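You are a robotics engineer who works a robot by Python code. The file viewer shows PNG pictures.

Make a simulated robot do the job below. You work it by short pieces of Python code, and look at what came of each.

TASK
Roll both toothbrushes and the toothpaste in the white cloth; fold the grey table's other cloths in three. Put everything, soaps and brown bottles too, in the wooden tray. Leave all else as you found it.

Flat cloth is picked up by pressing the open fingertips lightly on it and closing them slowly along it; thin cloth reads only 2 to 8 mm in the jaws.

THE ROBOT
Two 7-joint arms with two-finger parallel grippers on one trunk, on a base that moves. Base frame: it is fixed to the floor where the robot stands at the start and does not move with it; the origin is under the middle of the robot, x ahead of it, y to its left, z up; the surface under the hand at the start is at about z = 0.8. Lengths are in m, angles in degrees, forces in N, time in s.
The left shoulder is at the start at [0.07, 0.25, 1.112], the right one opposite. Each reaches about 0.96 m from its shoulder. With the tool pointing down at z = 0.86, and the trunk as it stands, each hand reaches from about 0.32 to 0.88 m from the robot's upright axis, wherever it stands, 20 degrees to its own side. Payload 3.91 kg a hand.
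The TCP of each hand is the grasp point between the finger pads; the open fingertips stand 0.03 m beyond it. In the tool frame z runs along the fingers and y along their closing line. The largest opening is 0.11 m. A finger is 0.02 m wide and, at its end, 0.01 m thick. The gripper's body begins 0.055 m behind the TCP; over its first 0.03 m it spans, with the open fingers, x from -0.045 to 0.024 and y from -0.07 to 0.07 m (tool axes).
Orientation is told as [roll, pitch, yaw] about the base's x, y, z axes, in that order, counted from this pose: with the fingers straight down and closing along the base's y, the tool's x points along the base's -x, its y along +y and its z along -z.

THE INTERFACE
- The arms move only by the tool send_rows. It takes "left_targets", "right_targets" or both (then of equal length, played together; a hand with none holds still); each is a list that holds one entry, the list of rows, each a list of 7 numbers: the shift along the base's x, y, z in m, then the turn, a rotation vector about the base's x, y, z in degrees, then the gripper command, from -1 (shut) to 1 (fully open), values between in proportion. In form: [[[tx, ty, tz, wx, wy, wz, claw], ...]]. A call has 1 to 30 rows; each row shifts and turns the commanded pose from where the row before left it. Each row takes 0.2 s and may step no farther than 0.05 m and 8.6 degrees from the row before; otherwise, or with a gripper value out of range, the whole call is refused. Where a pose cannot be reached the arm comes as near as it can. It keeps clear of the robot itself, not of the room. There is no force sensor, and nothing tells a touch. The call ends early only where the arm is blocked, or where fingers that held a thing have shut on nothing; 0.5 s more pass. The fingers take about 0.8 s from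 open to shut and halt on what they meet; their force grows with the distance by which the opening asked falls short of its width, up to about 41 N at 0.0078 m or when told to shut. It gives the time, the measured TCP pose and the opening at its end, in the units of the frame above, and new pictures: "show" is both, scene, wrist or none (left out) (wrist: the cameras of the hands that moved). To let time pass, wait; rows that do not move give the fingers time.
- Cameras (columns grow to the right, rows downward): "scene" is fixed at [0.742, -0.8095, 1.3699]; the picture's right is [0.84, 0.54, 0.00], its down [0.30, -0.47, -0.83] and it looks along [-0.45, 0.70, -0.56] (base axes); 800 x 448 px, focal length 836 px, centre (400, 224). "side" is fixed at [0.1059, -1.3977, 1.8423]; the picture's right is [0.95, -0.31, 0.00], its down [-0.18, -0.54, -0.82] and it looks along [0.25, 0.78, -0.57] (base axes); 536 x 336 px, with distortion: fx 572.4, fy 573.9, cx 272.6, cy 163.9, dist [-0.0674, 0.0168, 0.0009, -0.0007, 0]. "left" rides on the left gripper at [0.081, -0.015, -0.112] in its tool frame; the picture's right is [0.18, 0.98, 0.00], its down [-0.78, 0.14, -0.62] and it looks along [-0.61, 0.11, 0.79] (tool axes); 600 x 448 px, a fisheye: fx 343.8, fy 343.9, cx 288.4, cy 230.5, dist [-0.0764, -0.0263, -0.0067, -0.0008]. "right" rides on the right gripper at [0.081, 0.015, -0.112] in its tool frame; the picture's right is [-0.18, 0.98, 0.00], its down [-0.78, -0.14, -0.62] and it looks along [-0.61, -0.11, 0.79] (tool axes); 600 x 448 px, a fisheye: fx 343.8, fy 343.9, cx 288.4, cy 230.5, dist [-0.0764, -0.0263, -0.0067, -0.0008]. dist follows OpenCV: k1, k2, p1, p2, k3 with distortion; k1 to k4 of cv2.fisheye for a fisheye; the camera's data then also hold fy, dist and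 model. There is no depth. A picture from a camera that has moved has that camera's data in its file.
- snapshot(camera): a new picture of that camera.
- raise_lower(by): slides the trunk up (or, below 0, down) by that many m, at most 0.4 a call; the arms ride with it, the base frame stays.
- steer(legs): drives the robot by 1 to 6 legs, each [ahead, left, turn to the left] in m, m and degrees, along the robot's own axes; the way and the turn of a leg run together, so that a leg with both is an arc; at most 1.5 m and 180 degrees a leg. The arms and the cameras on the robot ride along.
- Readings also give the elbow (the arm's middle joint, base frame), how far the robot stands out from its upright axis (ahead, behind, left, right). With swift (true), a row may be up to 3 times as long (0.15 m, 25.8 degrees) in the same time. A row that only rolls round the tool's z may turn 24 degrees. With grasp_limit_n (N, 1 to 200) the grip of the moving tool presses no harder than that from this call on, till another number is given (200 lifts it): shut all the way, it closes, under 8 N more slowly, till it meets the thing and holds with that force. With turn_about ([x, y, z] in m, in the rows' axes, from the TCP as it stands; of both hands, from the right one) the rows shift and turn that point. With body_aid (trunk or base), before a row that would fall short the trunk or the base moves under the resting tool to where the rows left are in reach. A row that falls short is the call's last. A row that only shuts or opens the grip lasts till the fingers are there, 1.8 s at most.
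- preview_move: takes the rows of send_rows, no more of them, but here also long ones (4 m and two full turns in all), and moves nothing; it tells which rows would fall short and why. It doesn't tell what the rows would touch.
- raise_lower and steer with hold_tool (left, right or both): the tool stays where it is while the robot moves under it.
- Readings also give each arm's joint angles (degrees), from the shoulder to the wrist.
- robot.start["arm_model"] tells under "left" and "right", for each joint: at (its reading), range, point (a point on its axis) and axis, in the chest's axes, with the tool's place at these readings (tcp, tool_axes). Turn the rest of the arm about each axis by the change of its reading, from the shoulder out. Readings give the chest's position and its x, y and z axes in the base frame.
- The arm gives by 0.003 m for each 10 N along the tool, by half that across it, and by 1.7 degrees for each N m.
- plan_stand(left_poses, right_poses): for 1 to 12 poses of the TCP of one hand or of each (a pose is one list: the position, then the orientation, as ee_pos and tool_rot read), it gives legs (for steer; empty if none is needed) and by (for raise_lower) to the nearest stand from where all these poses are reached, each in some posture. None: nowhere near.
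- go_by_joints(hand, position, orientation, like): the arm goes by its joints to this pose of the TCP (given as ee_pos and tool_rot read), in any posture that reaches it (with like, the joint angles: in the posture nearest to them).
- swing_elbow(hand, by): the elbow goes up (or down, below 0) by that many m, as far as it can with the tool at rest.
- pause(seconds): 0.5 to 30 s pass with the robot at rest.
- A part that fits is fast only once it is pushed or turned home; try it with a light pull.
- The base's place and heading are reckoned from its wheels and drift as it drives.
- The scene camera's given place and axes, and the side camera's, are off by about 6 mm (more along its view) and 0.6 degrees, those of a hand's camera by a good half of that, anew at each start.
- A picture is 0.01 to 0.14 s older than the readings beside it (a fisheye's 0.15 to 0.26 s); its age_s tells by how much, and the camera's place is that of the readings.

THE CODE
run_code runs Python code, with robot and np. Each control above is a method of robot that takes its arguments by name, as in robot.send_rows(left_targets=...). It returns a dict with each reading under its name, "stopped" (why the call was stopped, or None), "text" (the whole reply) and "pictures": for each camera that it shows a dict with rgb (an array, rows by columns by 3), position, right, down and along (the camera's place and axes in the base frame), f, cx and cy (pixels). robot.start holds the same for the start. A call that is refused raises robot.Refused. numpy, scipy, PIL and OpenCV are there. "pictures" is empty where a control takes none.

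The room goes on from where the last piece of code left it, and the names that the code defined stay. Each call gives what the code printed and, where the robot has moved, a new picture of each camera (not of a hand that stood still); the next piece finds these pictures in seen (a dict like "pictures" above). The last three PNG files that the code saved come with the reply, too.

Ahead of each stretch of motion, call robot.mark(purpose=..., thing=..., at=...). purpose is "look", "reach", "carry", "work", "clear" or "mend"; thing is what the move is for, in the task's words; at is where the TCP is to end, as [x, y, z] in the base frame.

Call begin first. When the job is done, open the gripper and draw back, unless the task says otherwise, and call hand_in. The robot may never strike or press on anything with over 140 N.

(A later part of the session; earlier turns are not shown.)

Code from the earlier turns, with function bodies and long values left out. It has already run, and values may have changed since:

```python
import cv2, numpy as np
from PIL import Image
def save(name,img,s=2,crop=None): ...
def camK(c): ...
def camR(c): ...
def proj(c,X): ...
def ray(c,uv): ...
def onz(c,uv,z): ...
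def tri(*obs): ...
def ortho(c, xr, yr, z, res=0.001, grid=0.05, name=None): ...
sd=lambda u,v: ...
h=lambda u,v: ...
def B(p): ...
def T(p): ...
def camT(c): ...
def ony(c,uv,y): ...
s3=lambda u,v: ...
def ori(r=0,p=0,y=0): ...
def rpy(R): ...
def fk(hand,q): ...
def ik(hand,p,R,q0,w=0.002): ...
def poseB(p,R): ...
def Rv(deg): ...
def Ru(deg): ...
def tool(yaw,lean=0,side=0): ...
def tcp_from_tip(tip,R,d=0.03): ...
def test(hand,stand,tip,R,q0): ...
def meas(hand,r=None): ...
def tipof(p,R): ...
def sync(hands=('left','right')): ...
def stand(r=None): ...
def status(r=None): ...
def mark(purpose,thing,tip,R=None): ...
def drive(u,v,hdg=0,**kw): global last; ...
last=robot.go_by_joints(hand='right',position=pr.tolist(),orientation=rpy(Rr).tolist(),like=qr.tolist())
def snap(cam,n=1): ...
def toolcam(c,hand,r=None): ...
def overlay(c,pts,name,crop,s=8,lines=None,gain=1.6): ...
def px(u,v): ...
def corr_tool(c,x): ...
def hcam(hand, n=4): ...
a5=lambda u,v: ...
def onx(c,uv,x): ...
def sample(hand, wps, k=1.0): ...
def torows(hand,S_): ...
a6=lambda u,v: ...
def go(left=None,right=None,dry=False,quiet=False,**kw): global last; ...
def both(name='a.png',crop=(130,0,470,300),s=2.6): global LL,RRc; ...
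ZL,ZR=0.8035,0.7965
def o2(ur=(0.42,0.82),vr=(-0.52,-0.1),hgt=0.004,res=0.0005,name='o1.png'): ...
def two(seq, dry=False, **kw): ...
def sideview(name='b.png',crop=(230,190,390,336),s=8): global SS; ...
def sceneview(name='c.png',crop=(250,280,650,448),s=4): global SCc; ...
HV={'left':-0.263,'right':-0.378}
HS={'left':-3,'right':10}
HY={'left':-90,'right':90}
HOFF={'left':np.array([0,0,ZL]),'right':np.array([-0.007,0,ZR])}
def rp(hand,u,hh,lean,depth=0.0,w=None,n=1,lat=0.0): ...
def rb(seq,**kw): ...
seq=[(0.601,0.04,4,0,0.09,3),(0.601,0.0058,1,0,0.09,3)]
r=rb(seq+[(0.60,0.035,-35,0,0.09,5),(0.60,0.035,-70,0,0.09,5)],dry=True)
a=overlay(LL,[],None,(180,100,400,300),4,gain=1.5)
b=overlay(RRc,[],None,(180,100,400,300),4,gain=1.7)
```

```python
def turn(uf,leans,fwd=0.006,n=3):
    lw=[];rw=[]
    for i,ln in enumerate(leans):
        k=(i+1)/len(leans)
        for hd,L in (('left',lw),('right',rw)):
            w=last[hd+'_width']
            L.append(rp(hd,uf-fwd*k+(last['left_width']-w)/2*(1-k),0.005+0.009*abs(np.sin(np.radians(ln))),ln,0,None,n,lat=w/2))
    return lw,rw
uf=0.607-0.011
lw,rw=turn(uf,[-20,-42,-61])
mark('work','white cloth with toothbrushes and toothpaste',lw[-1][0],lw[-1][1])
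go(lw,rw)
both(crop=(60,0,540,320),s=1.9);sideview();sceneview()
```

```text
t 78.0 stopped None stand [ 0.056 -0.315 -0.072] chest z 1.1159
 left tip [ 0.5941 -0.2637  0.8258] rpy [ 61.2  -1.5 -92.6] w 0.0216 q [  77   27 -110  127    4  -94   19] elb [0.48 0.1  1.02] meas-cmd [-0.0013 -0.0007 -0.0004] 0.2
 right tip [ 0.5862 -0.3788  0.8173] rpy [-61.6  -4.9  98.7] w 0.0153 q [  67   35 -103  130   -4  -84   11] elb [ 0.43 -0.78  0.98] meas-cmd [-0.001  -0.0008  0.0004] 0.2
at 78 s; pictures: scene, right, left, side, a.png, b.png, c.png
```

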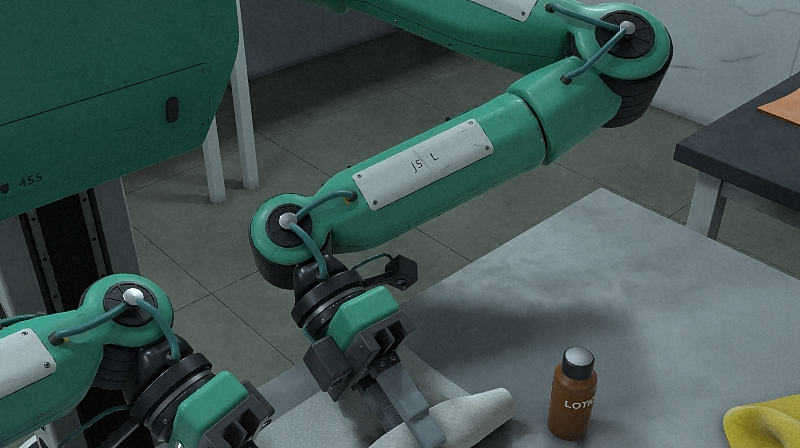

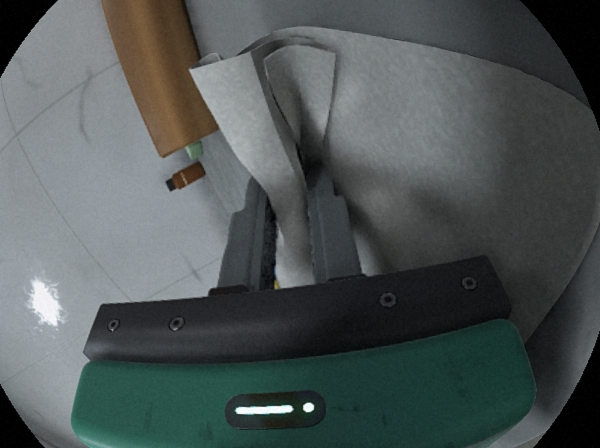

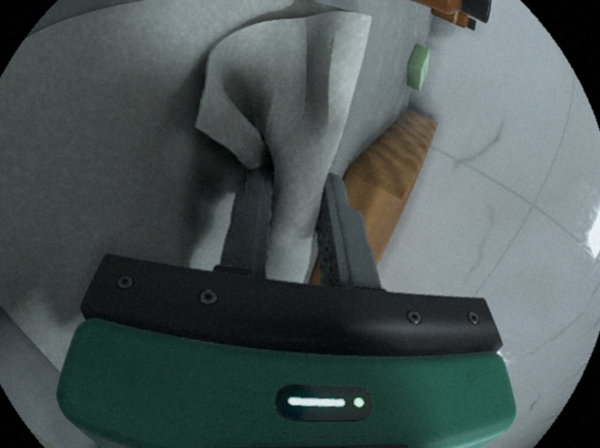

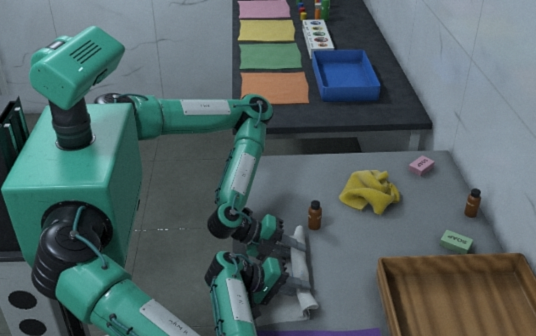

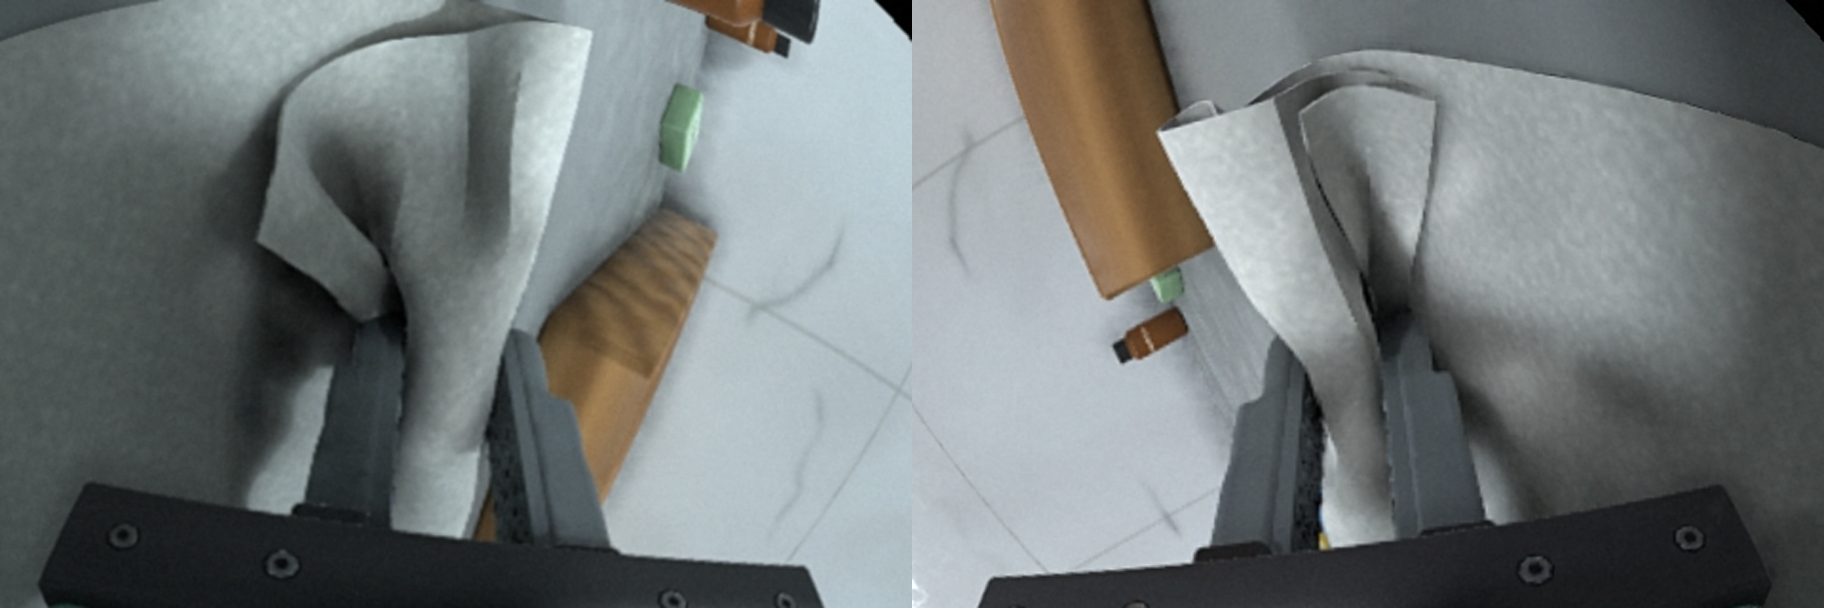

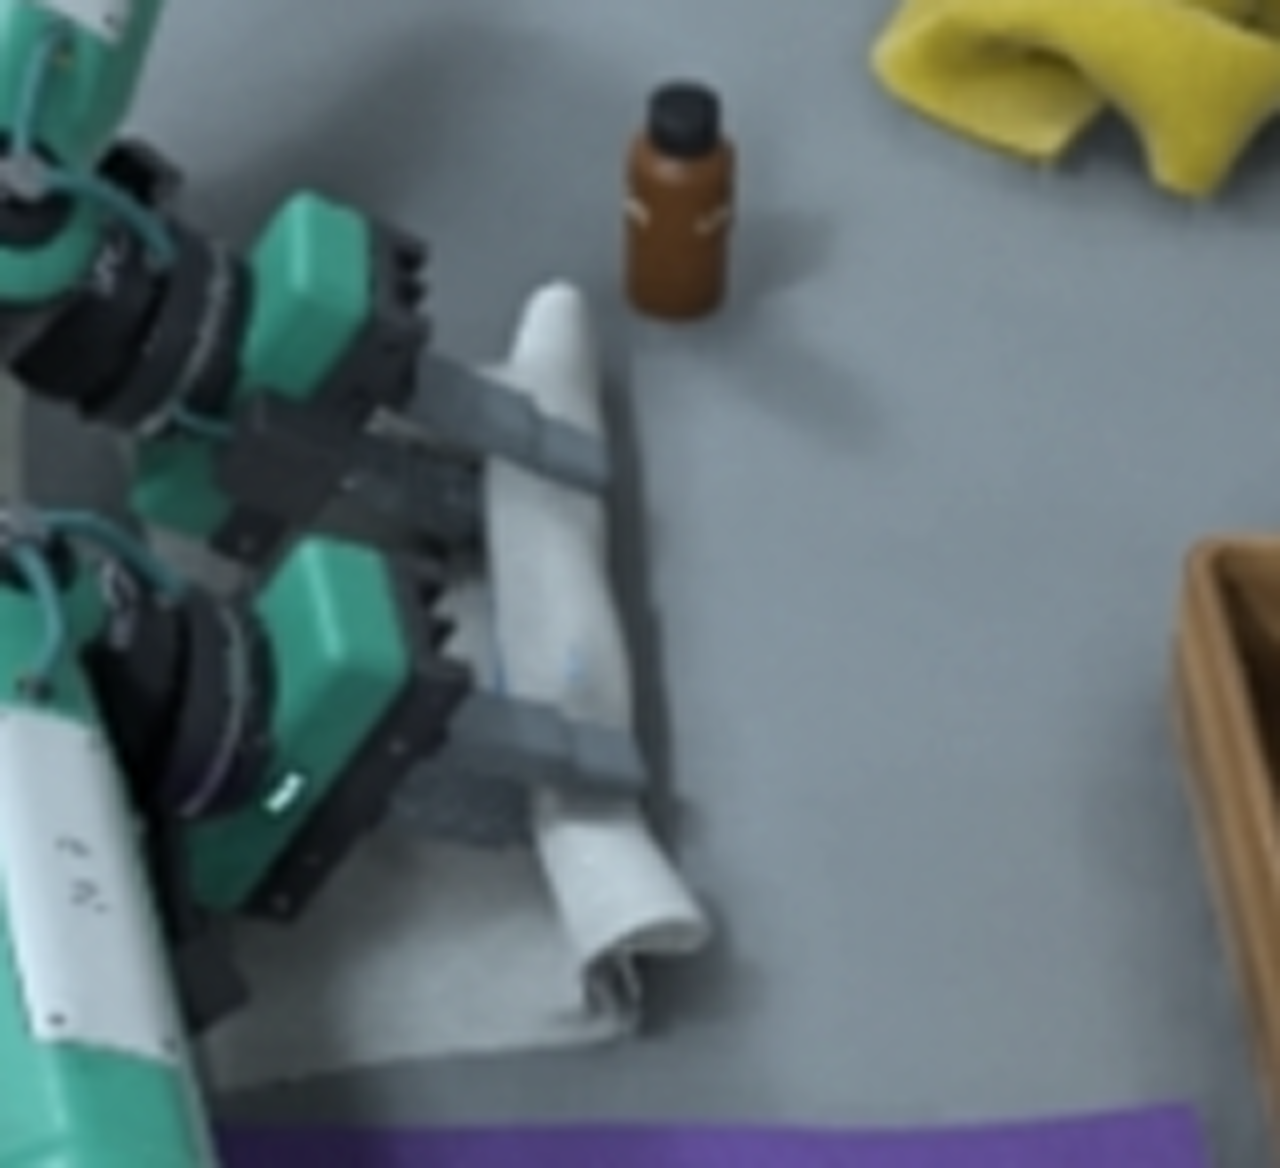

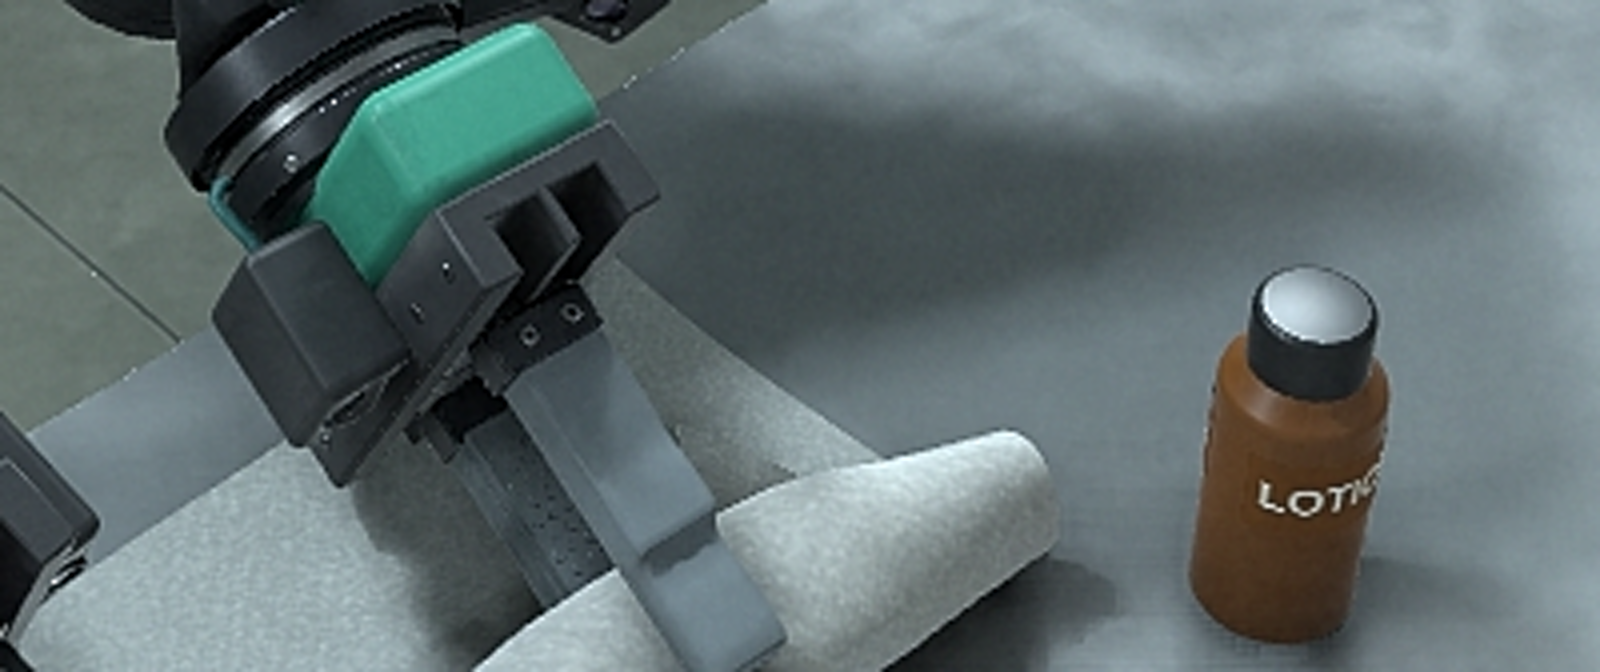

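```python
def swingback(uf,newV=None,newS=None,wmax=0.09,endlean=4,endh=0.014):
    prof=[(-45,-0.018,0.012,0.046,2),(-30,-0.034,0.011,0.066,2),(-14,-0.047,0.011,0.081,2)]
    out={}
    for hd in ('left','right'):
        L=[rp(hd,uf+du,hf,ln,0,w,n,lat=w/2) for ln,du,hf,w,n in prof]
        if newV: HV[hd]=newV[hd]
        if newS: HS[hd]=newS[hd]
        L.append(rp(hd,uf-0.055,endh,endlean,0,wmax,3,lat=wmax/2)); out[hd]=L
    return out['left'],out['right']
lw,rw=swingback(0.590,{'left':-0.245,'right':-0.388},{'left':0,'right':3})
r=go(lw,rw,dry=True)
if 'every row' in r['text']:
    mark('work','white cloth with toothbrushes and toothpaste',lw[-1][0],lw[-1][1])
    go(lw,rw)
    both(crop=(60,0,540,320),s=1.9);sideview();o2(hgt=0.012)
```

```text
10 rows: every row is in reach
t 80.5 stopped None stand [ 0.056 -0.315 -0.072] chest z 1.116
 left tip [ 0.5787 -0.2454  0.8146] rpy [ -4.    0.  -90.1] w 0.0897 q [ 82  29 -92 104  85 -87 -14] elb [0.48 0.11 1.06] meas-cmd [-0.0012 -0.0004  0.0002] 0.1
 right tip [ 0.5722 -0.3888  0.8074] rpy [ 4.  -2.9 89.9] w 0.0905 q [ 78  30 -89 106  83 -86 -15] elb [ 0.47 -0.75  1.04] meas-cmd [-0.0007 -0.0008  0.0001] 0.2
at 80 s; pictures: scene, right, left, side, a.png, b.png, o1.png
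```

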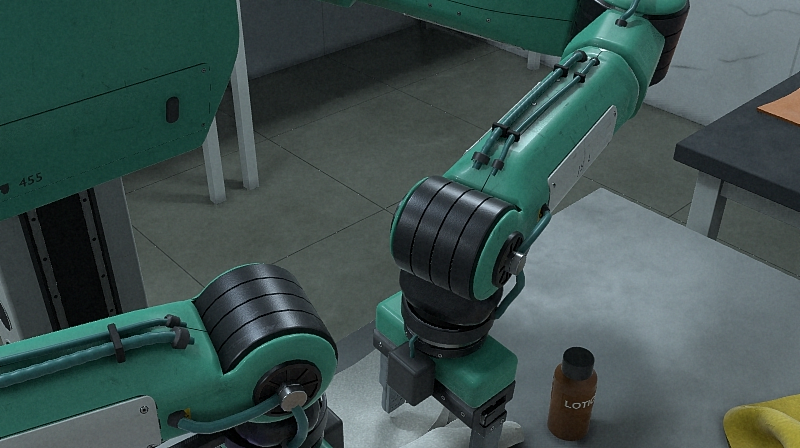

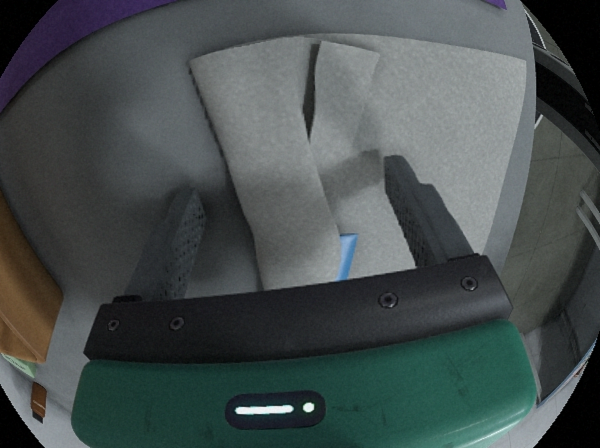

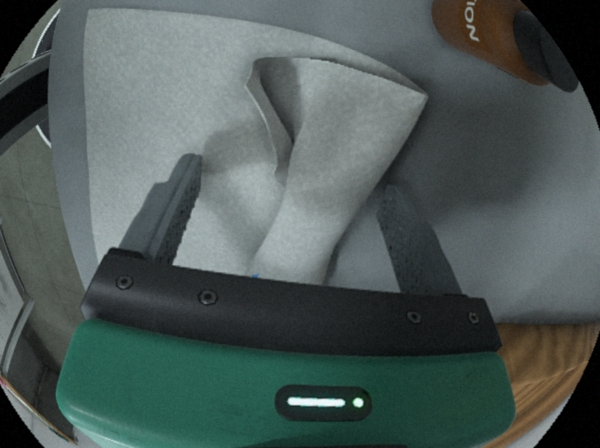

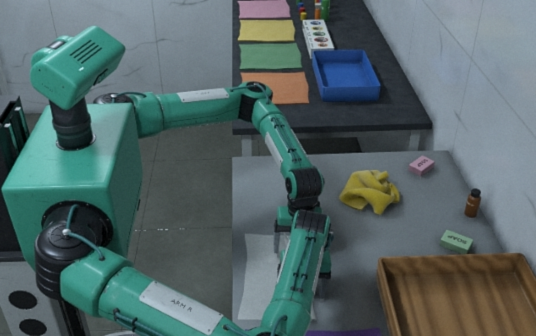

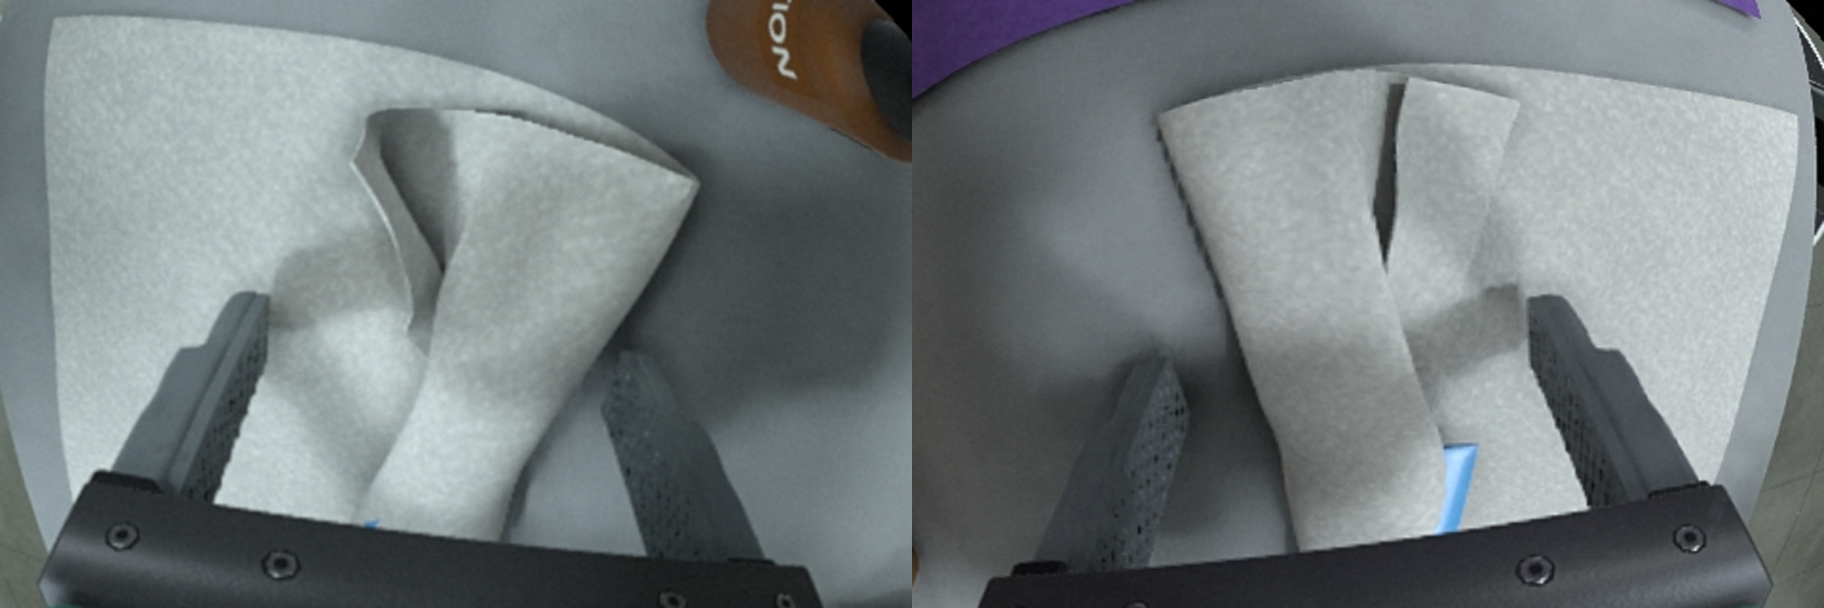

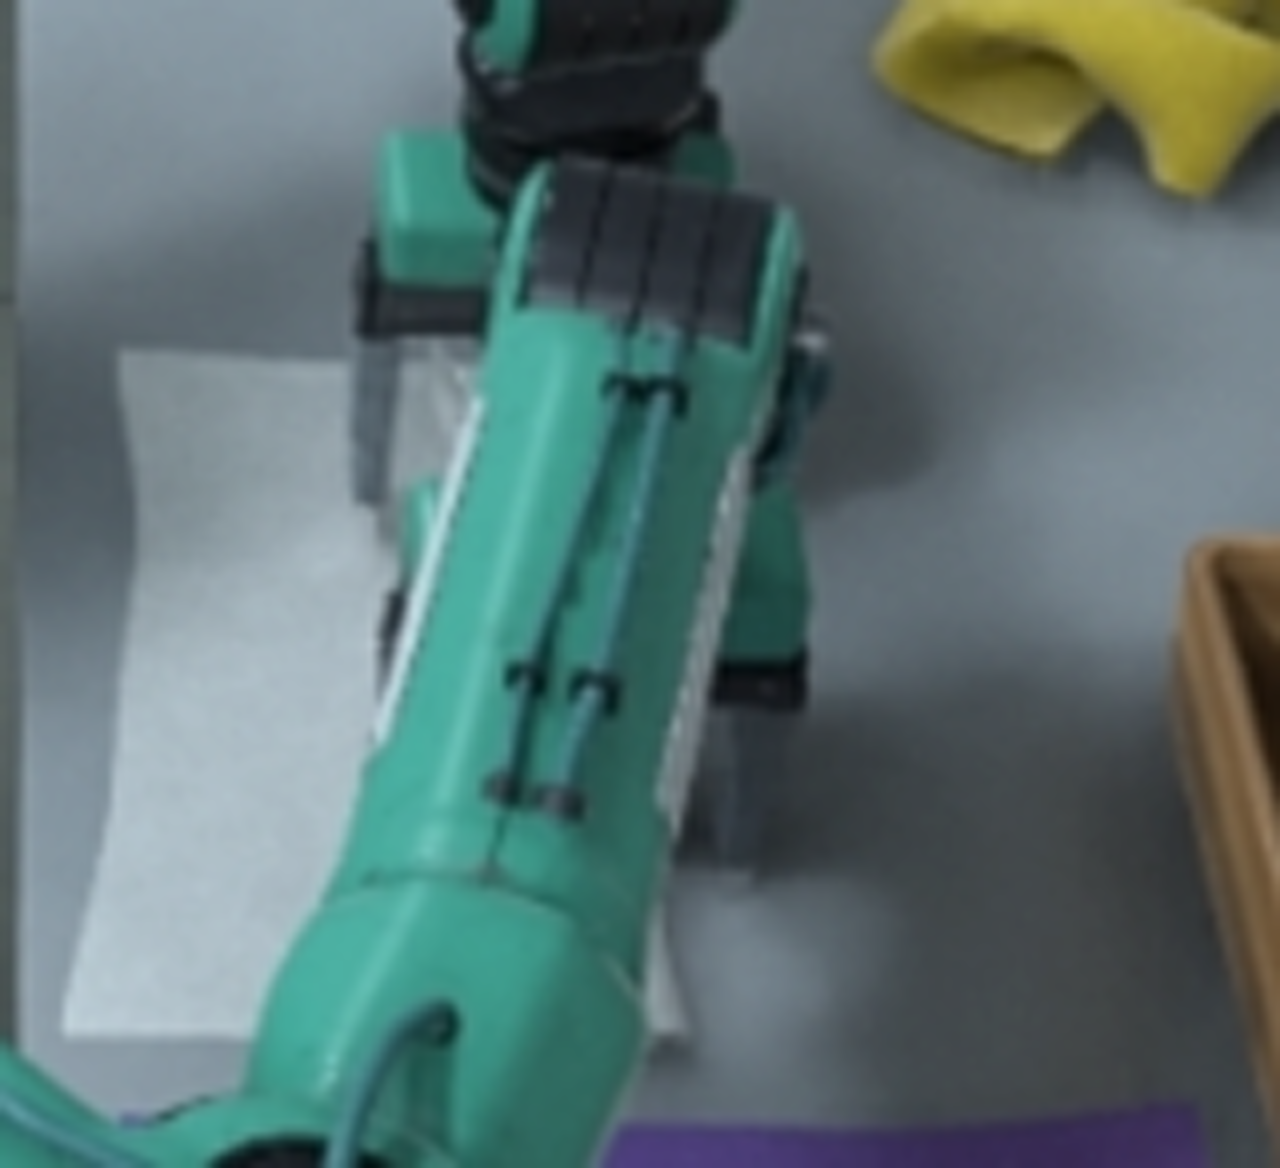

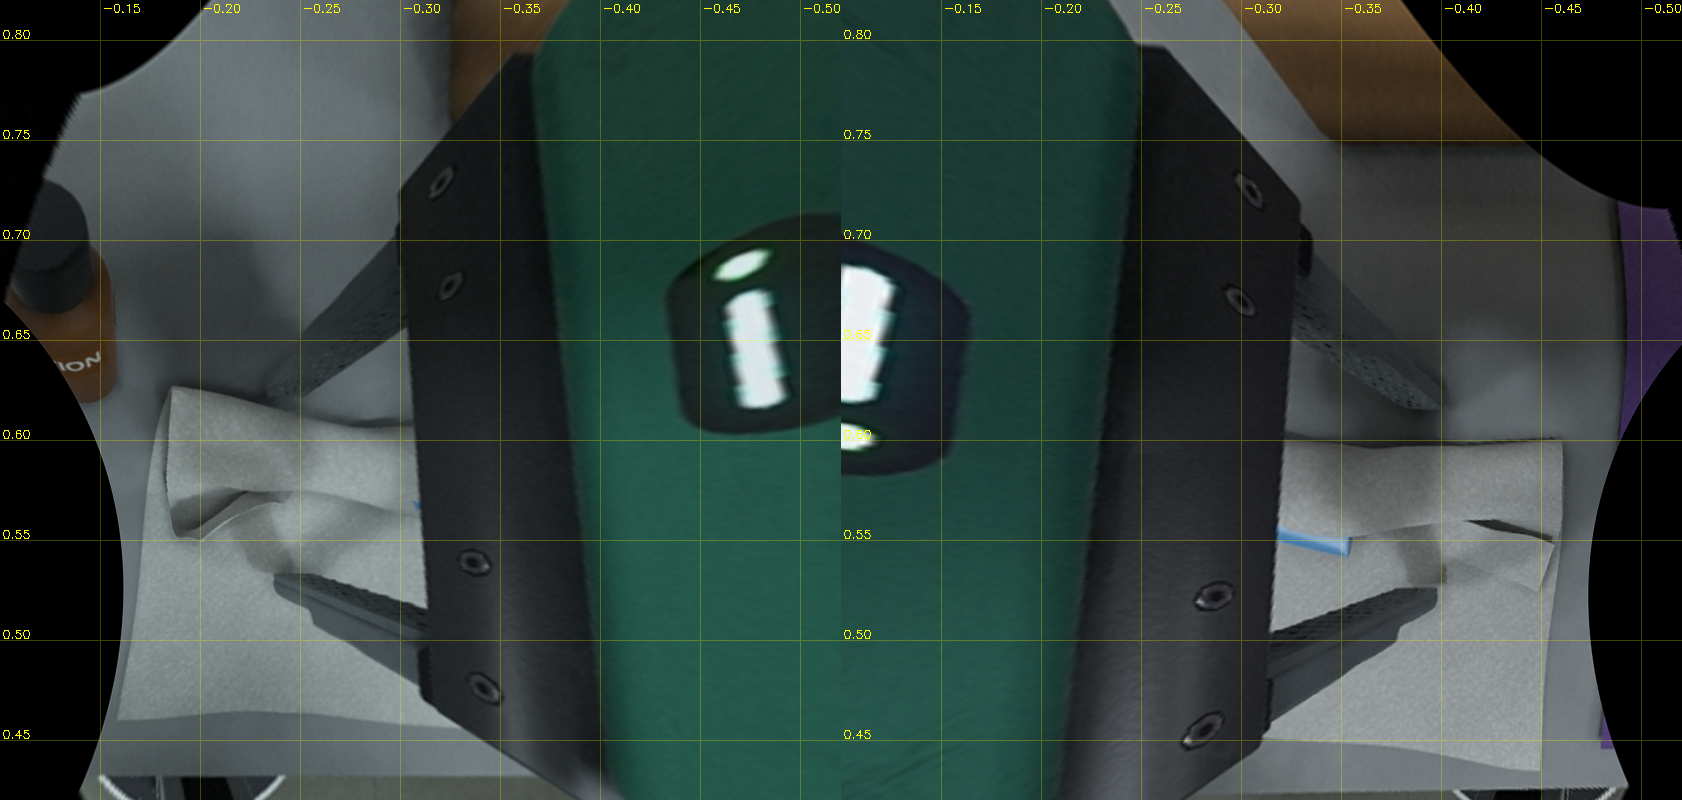

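```python
def grab(uc,lean,w1=0.05,hmin=0.003):
    s=abs(np.sin(np.radians(lean)))
    rb([(uc,hmin+(w1/2+0.008)*s+0.001,lean,0,w1,4)],quiet=True,grasp_limit_n=7)
    rb([(uc,hmin+0.02*s,lean,0,0.0,2),(uc,hmin+0.02*s,lean,0,0.0,1)],quiet=True)
    rb([(uc,hmin+0.02*s,lean,0,0.0,1)])
mark('work','white cloth with toothbrushes and toothpaste',(0.587,-0.245,0.81))
grab(0.587,10)
both(crop=(60,0,540,320),s=1.9)
```

```text
t 83.9 stopped None stand [ 0.056 -0.315 -0.072] chest z 1.116
 left tip [ 0.5861 -0.2454  0.8103] rpy [-10.    0.  -90.1] w 0.0387 q [ 81  27 -91  98  90 -89 -19] elb [0.48 0.1  1.06] meas-cmd [-0.0009 -0.0004  0.0003] 0.1
 right tip [ 0.5794 -0.3893  0.803 ] rpy [10.2 -2.9 89.4] w 0.0393 q [ 77  29 -88 100  89 -88 -19] elb [ 0.47 -0.74  1.04] meas-cmd [-0.0005 -0.0013  0.    ] 0.2
at 85 s; pictures: scene, right, left, side, a.png
```

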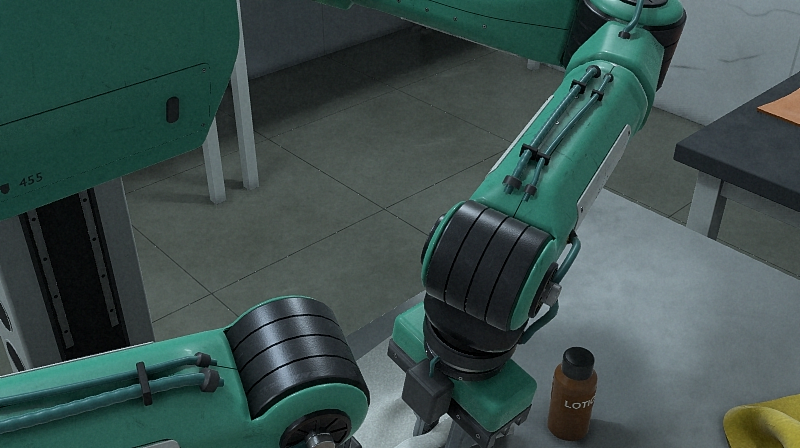

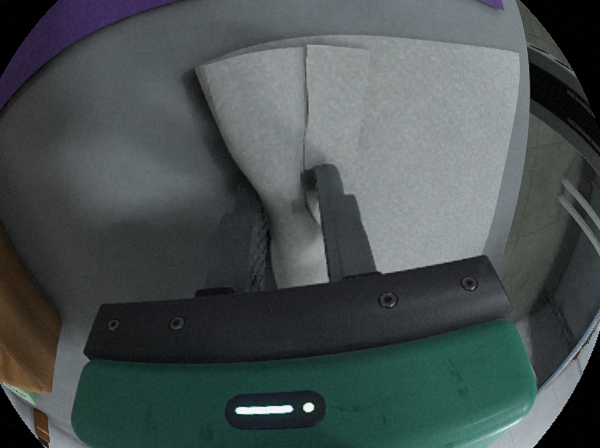

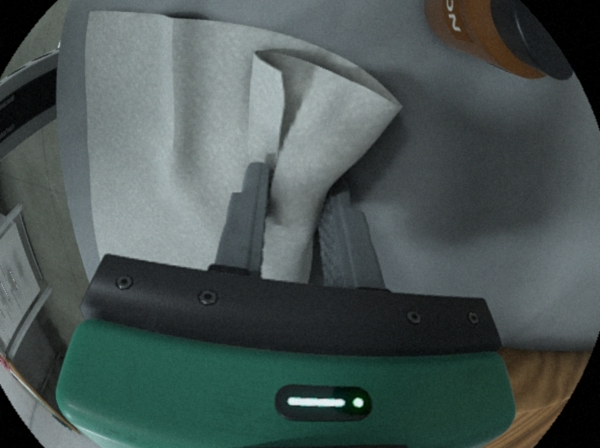

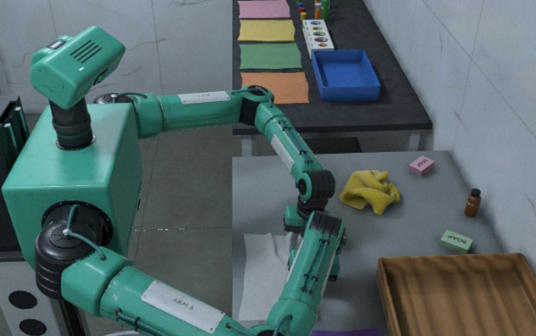

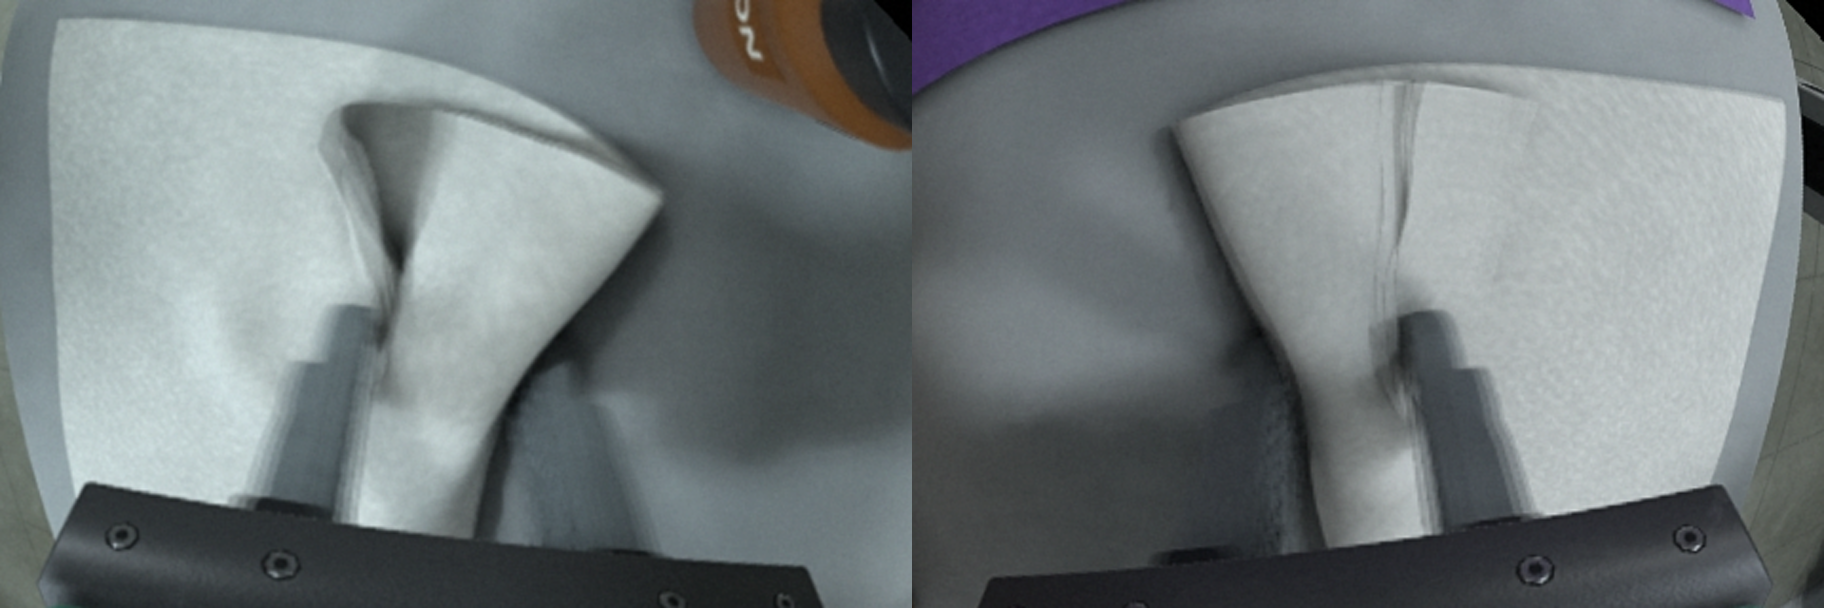

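```python
def refresh():
    global last
    r=robot.snapshot(camera='side')
    if 'left_width' in r: last=r
    else: print(r['text'])
refresh();status();both(crop=(60,0,540,320),s=1.9)
```

```text
taken
t 83.9 stopped None stand [ 0.056 -0.315 -0.072] chest z 1.116
 left tip [ 0.5861 -0.2454  0.8103] rpy [-10.    0.  -90.1] w 0.0387 q [ 81  27 -91  98  90 -89 -19] elb [0.48 0.1  1.06] meas-cmd [-0.0009 -0.0004  0.0003] 0.1
 right tip [ 0.5794 -0.3893  0.803 ] rpy [10.2 -2.9 89.4] w 0.0393 q [ 77  29 -88 100  89 -88 -19] elb [ 0.47 -0.74  1.04] meas-cmd [-0.0005 -0.0013  0.    ] 0.2
at 87 s; pictures: a.png
```

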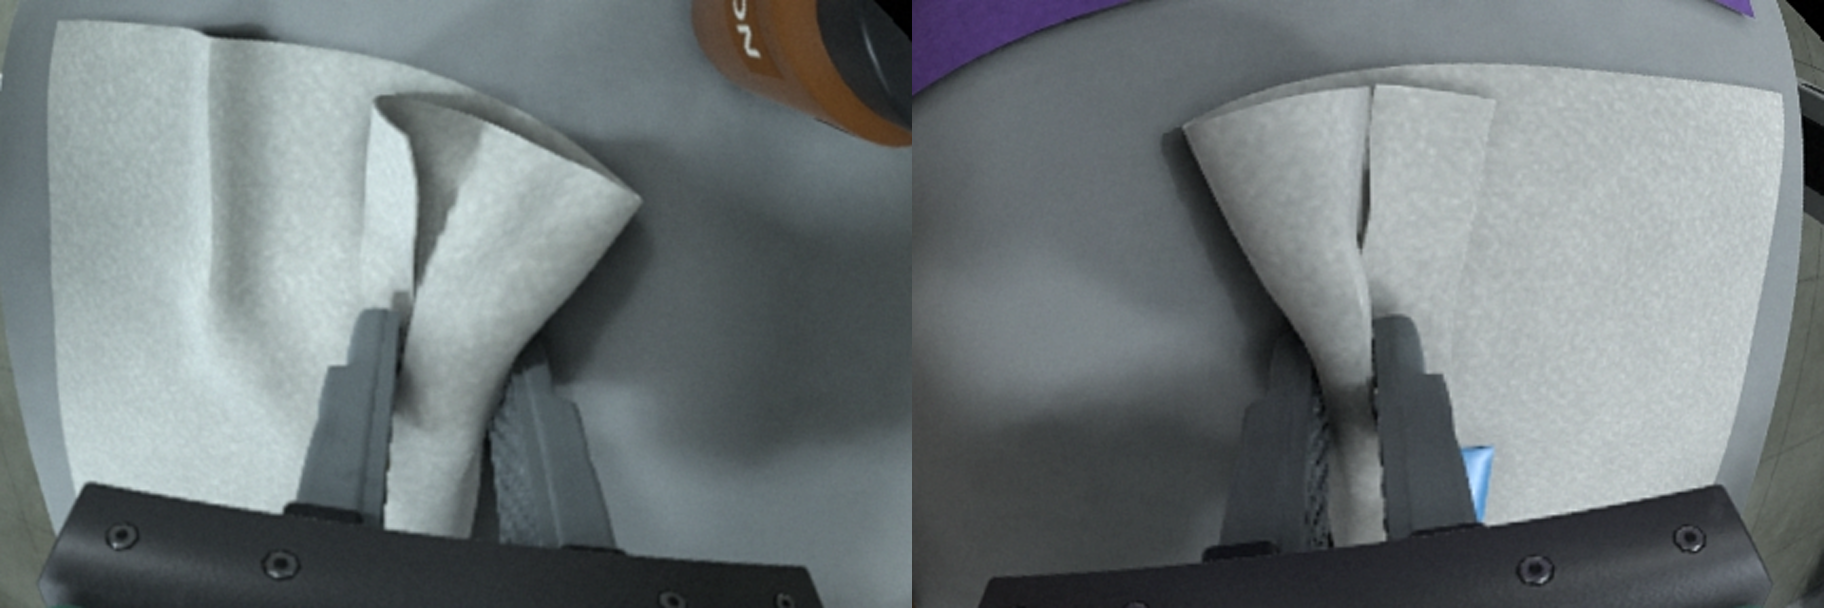

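```python
def refresh():
    global last
    last=robot.pause(seconds=0.5)
refresh();status()
LL=hcam('left',8);RRc=hcam('right',8)
a=overlay(LL,[],None,(200,130,380,300),5,gain=1.5);b=overlay(RRc,[],None,(230,130,410,300),5,gain=1.7)
Image.fromarray(np.hstack([a,b])).save('a.png');sceneview(crop=(330,330,560,448),s=7);o2((0.5,0.66),(-0.47,-0.15),hgt=0.012,res=0.00035)
```

```text
t 87.1 stopped None stand [ 0.056 -0.315 -0.072] chest z 1.116
 left tip [ 0.586  -0.2452  0.811 ] rpy [-10.1  -0.1 -90.3] w 0.0239 q [ 81  27 -91  98  90 -90 -19] elb [0.48 0.1  1.06] meas-cmd [-0.0009 -0.0002  0.001 ] 0.3
 right tip [ 0.5797 -0.3891  0.8031] rpy [ 9.8 -3.  89.4] w 0.0122 q [ 77  29 -88 100  88 -88 -19] elb [ 0.47 -0.74  1.04] meas-cmd [-0.0004 -0.0012  0.0001] 0.2
at 87 s; pictures: scene, right, side, a.png, c.png, o1.png
```

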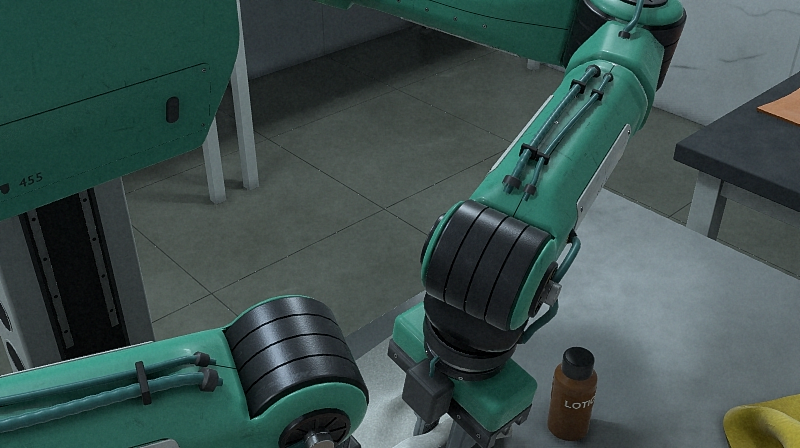

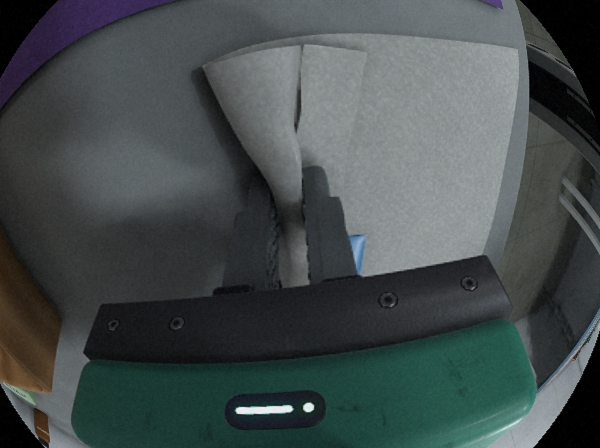

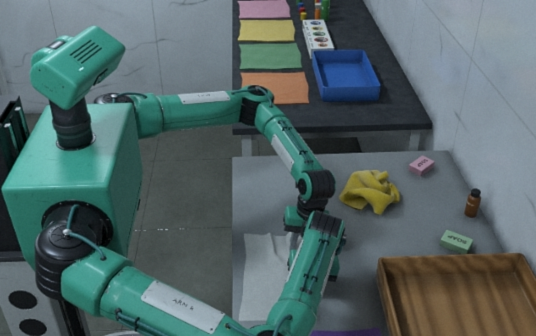

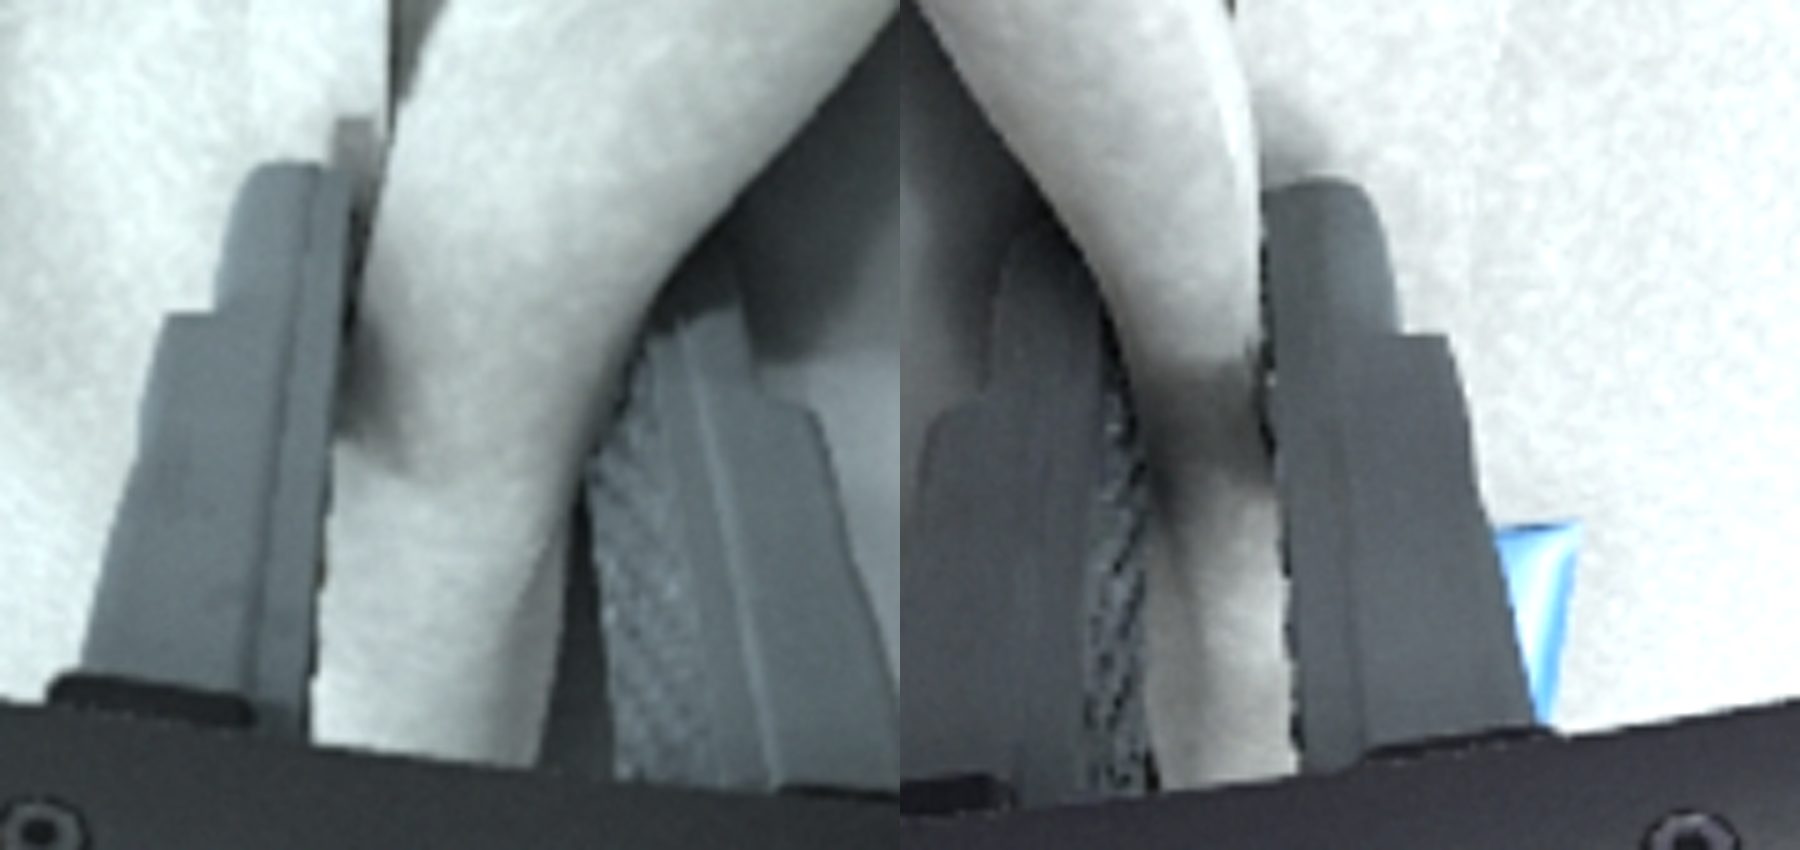

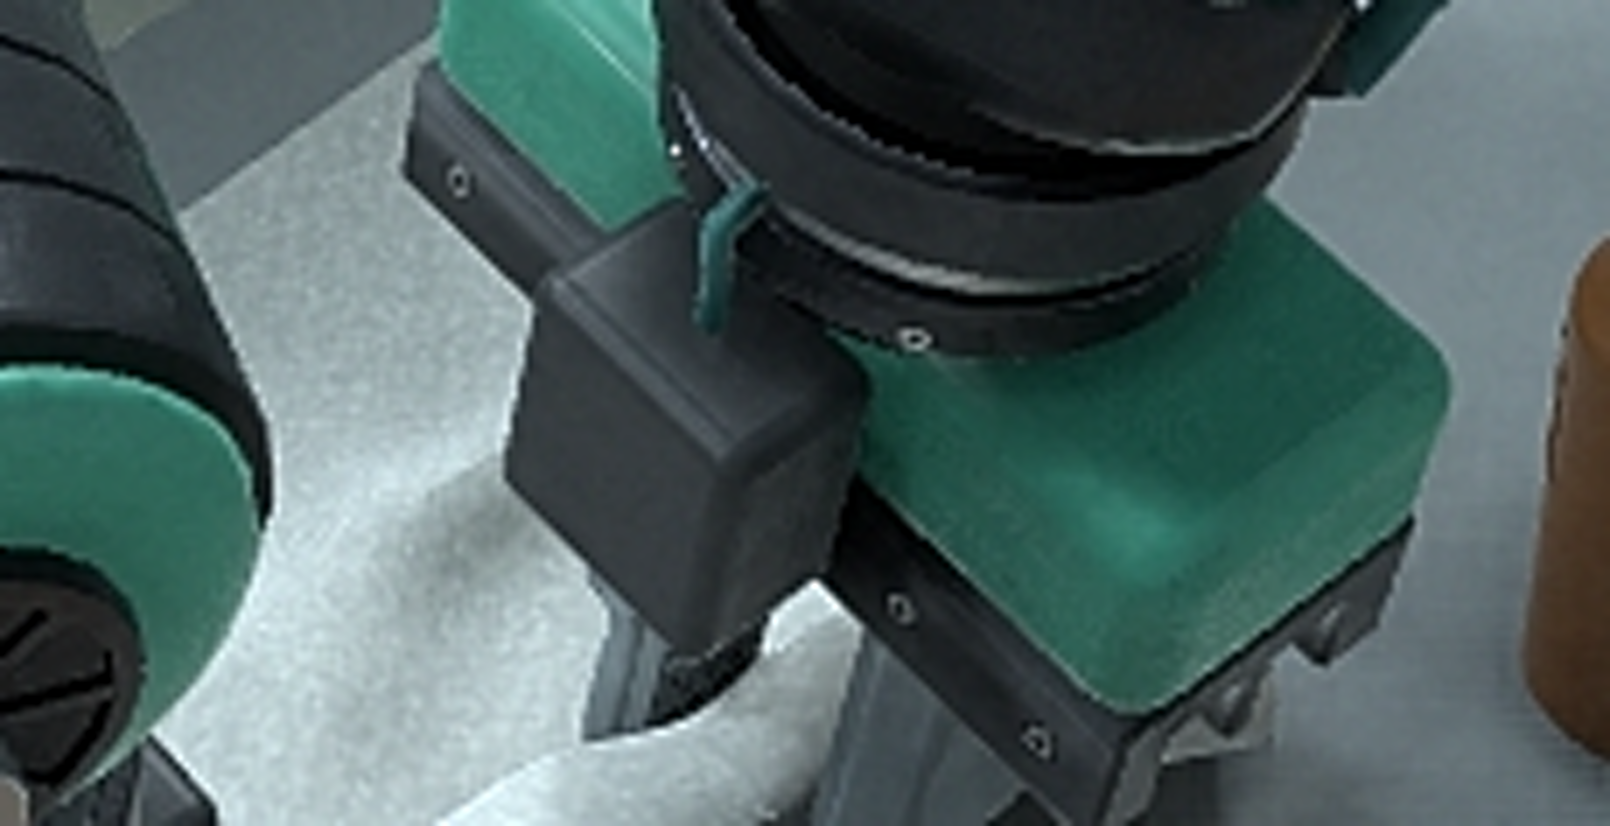

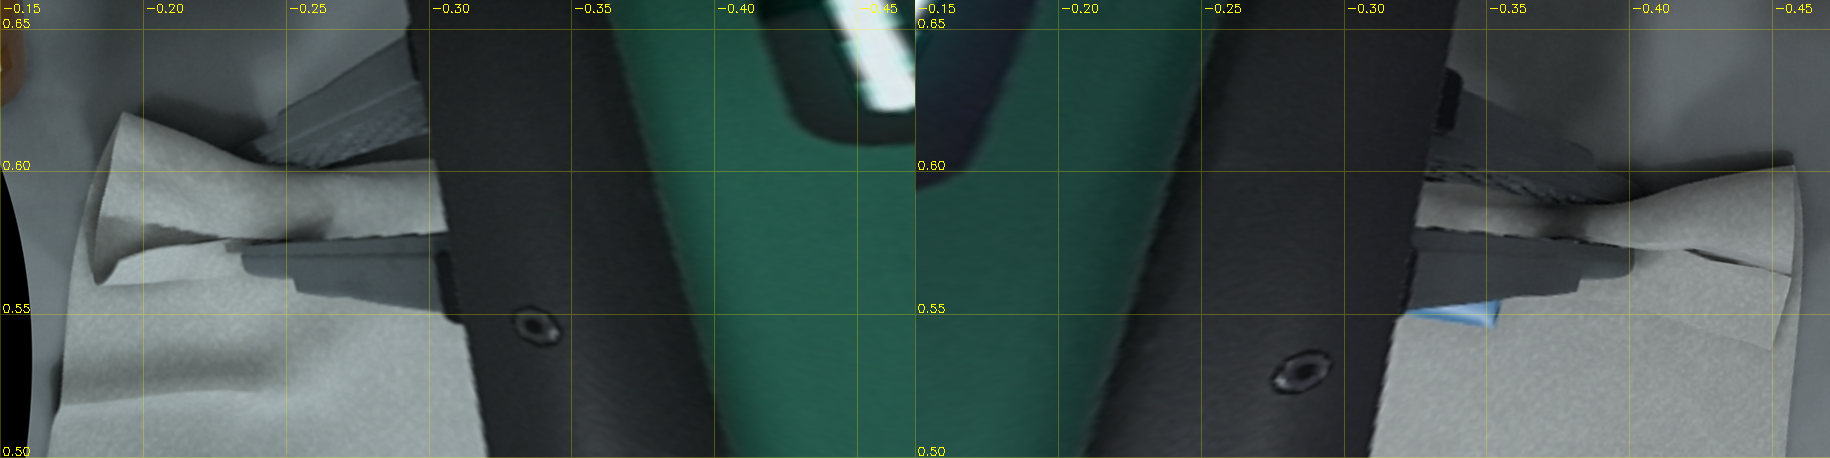

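```python
mark('look','toothpaste in the white cloth',(0.565,-0.385,0.875))
go(right=[rp('right',0.587,0.008,10,0,0.035,1)],quiet=True)
go(right=[rp('right',0.583,0.04,5,0,0.06,3),rp('right',0.572,0.08,-5,0,0.08,3)])
RRc=hcam('right',8);LL=hcam('left',4)
overlay(RRc,[],'a.png',(150,30,450,310),5,gain=1.5)
ortho(RRc,(0.42,0.66),(-0.49,-0.2),ZR+0.012,res=0.0003,name='o1.png')
```

```text
t 89.8 stopped None stand [ 0.056 -0.315 -0.072] chest z 1.1165
 left tip [ 0.5857 -0.2453  0.8102] rpy [-10.3   0.  -90.2] w 0.0190 q [ 81  27 -91  98  90 -90 -19] elb [0.48 0.1  1.06] meas-cmd [-0.0011 -0.0004  0.0002] 0.3
 right tip [ 0.5641 -0.3891  0.8764] rpy [-5.2 -3.2 90.1] w 0.0803 q [ 84  32 -86 115  81 -89  -8] elb [ 0.47 -0.76  1.08] meas-cmd [-0.001  -0.0012 -0.0001] 0.3
at 90 s; pictures: scene, right, left, side, a.png, o1.png
```

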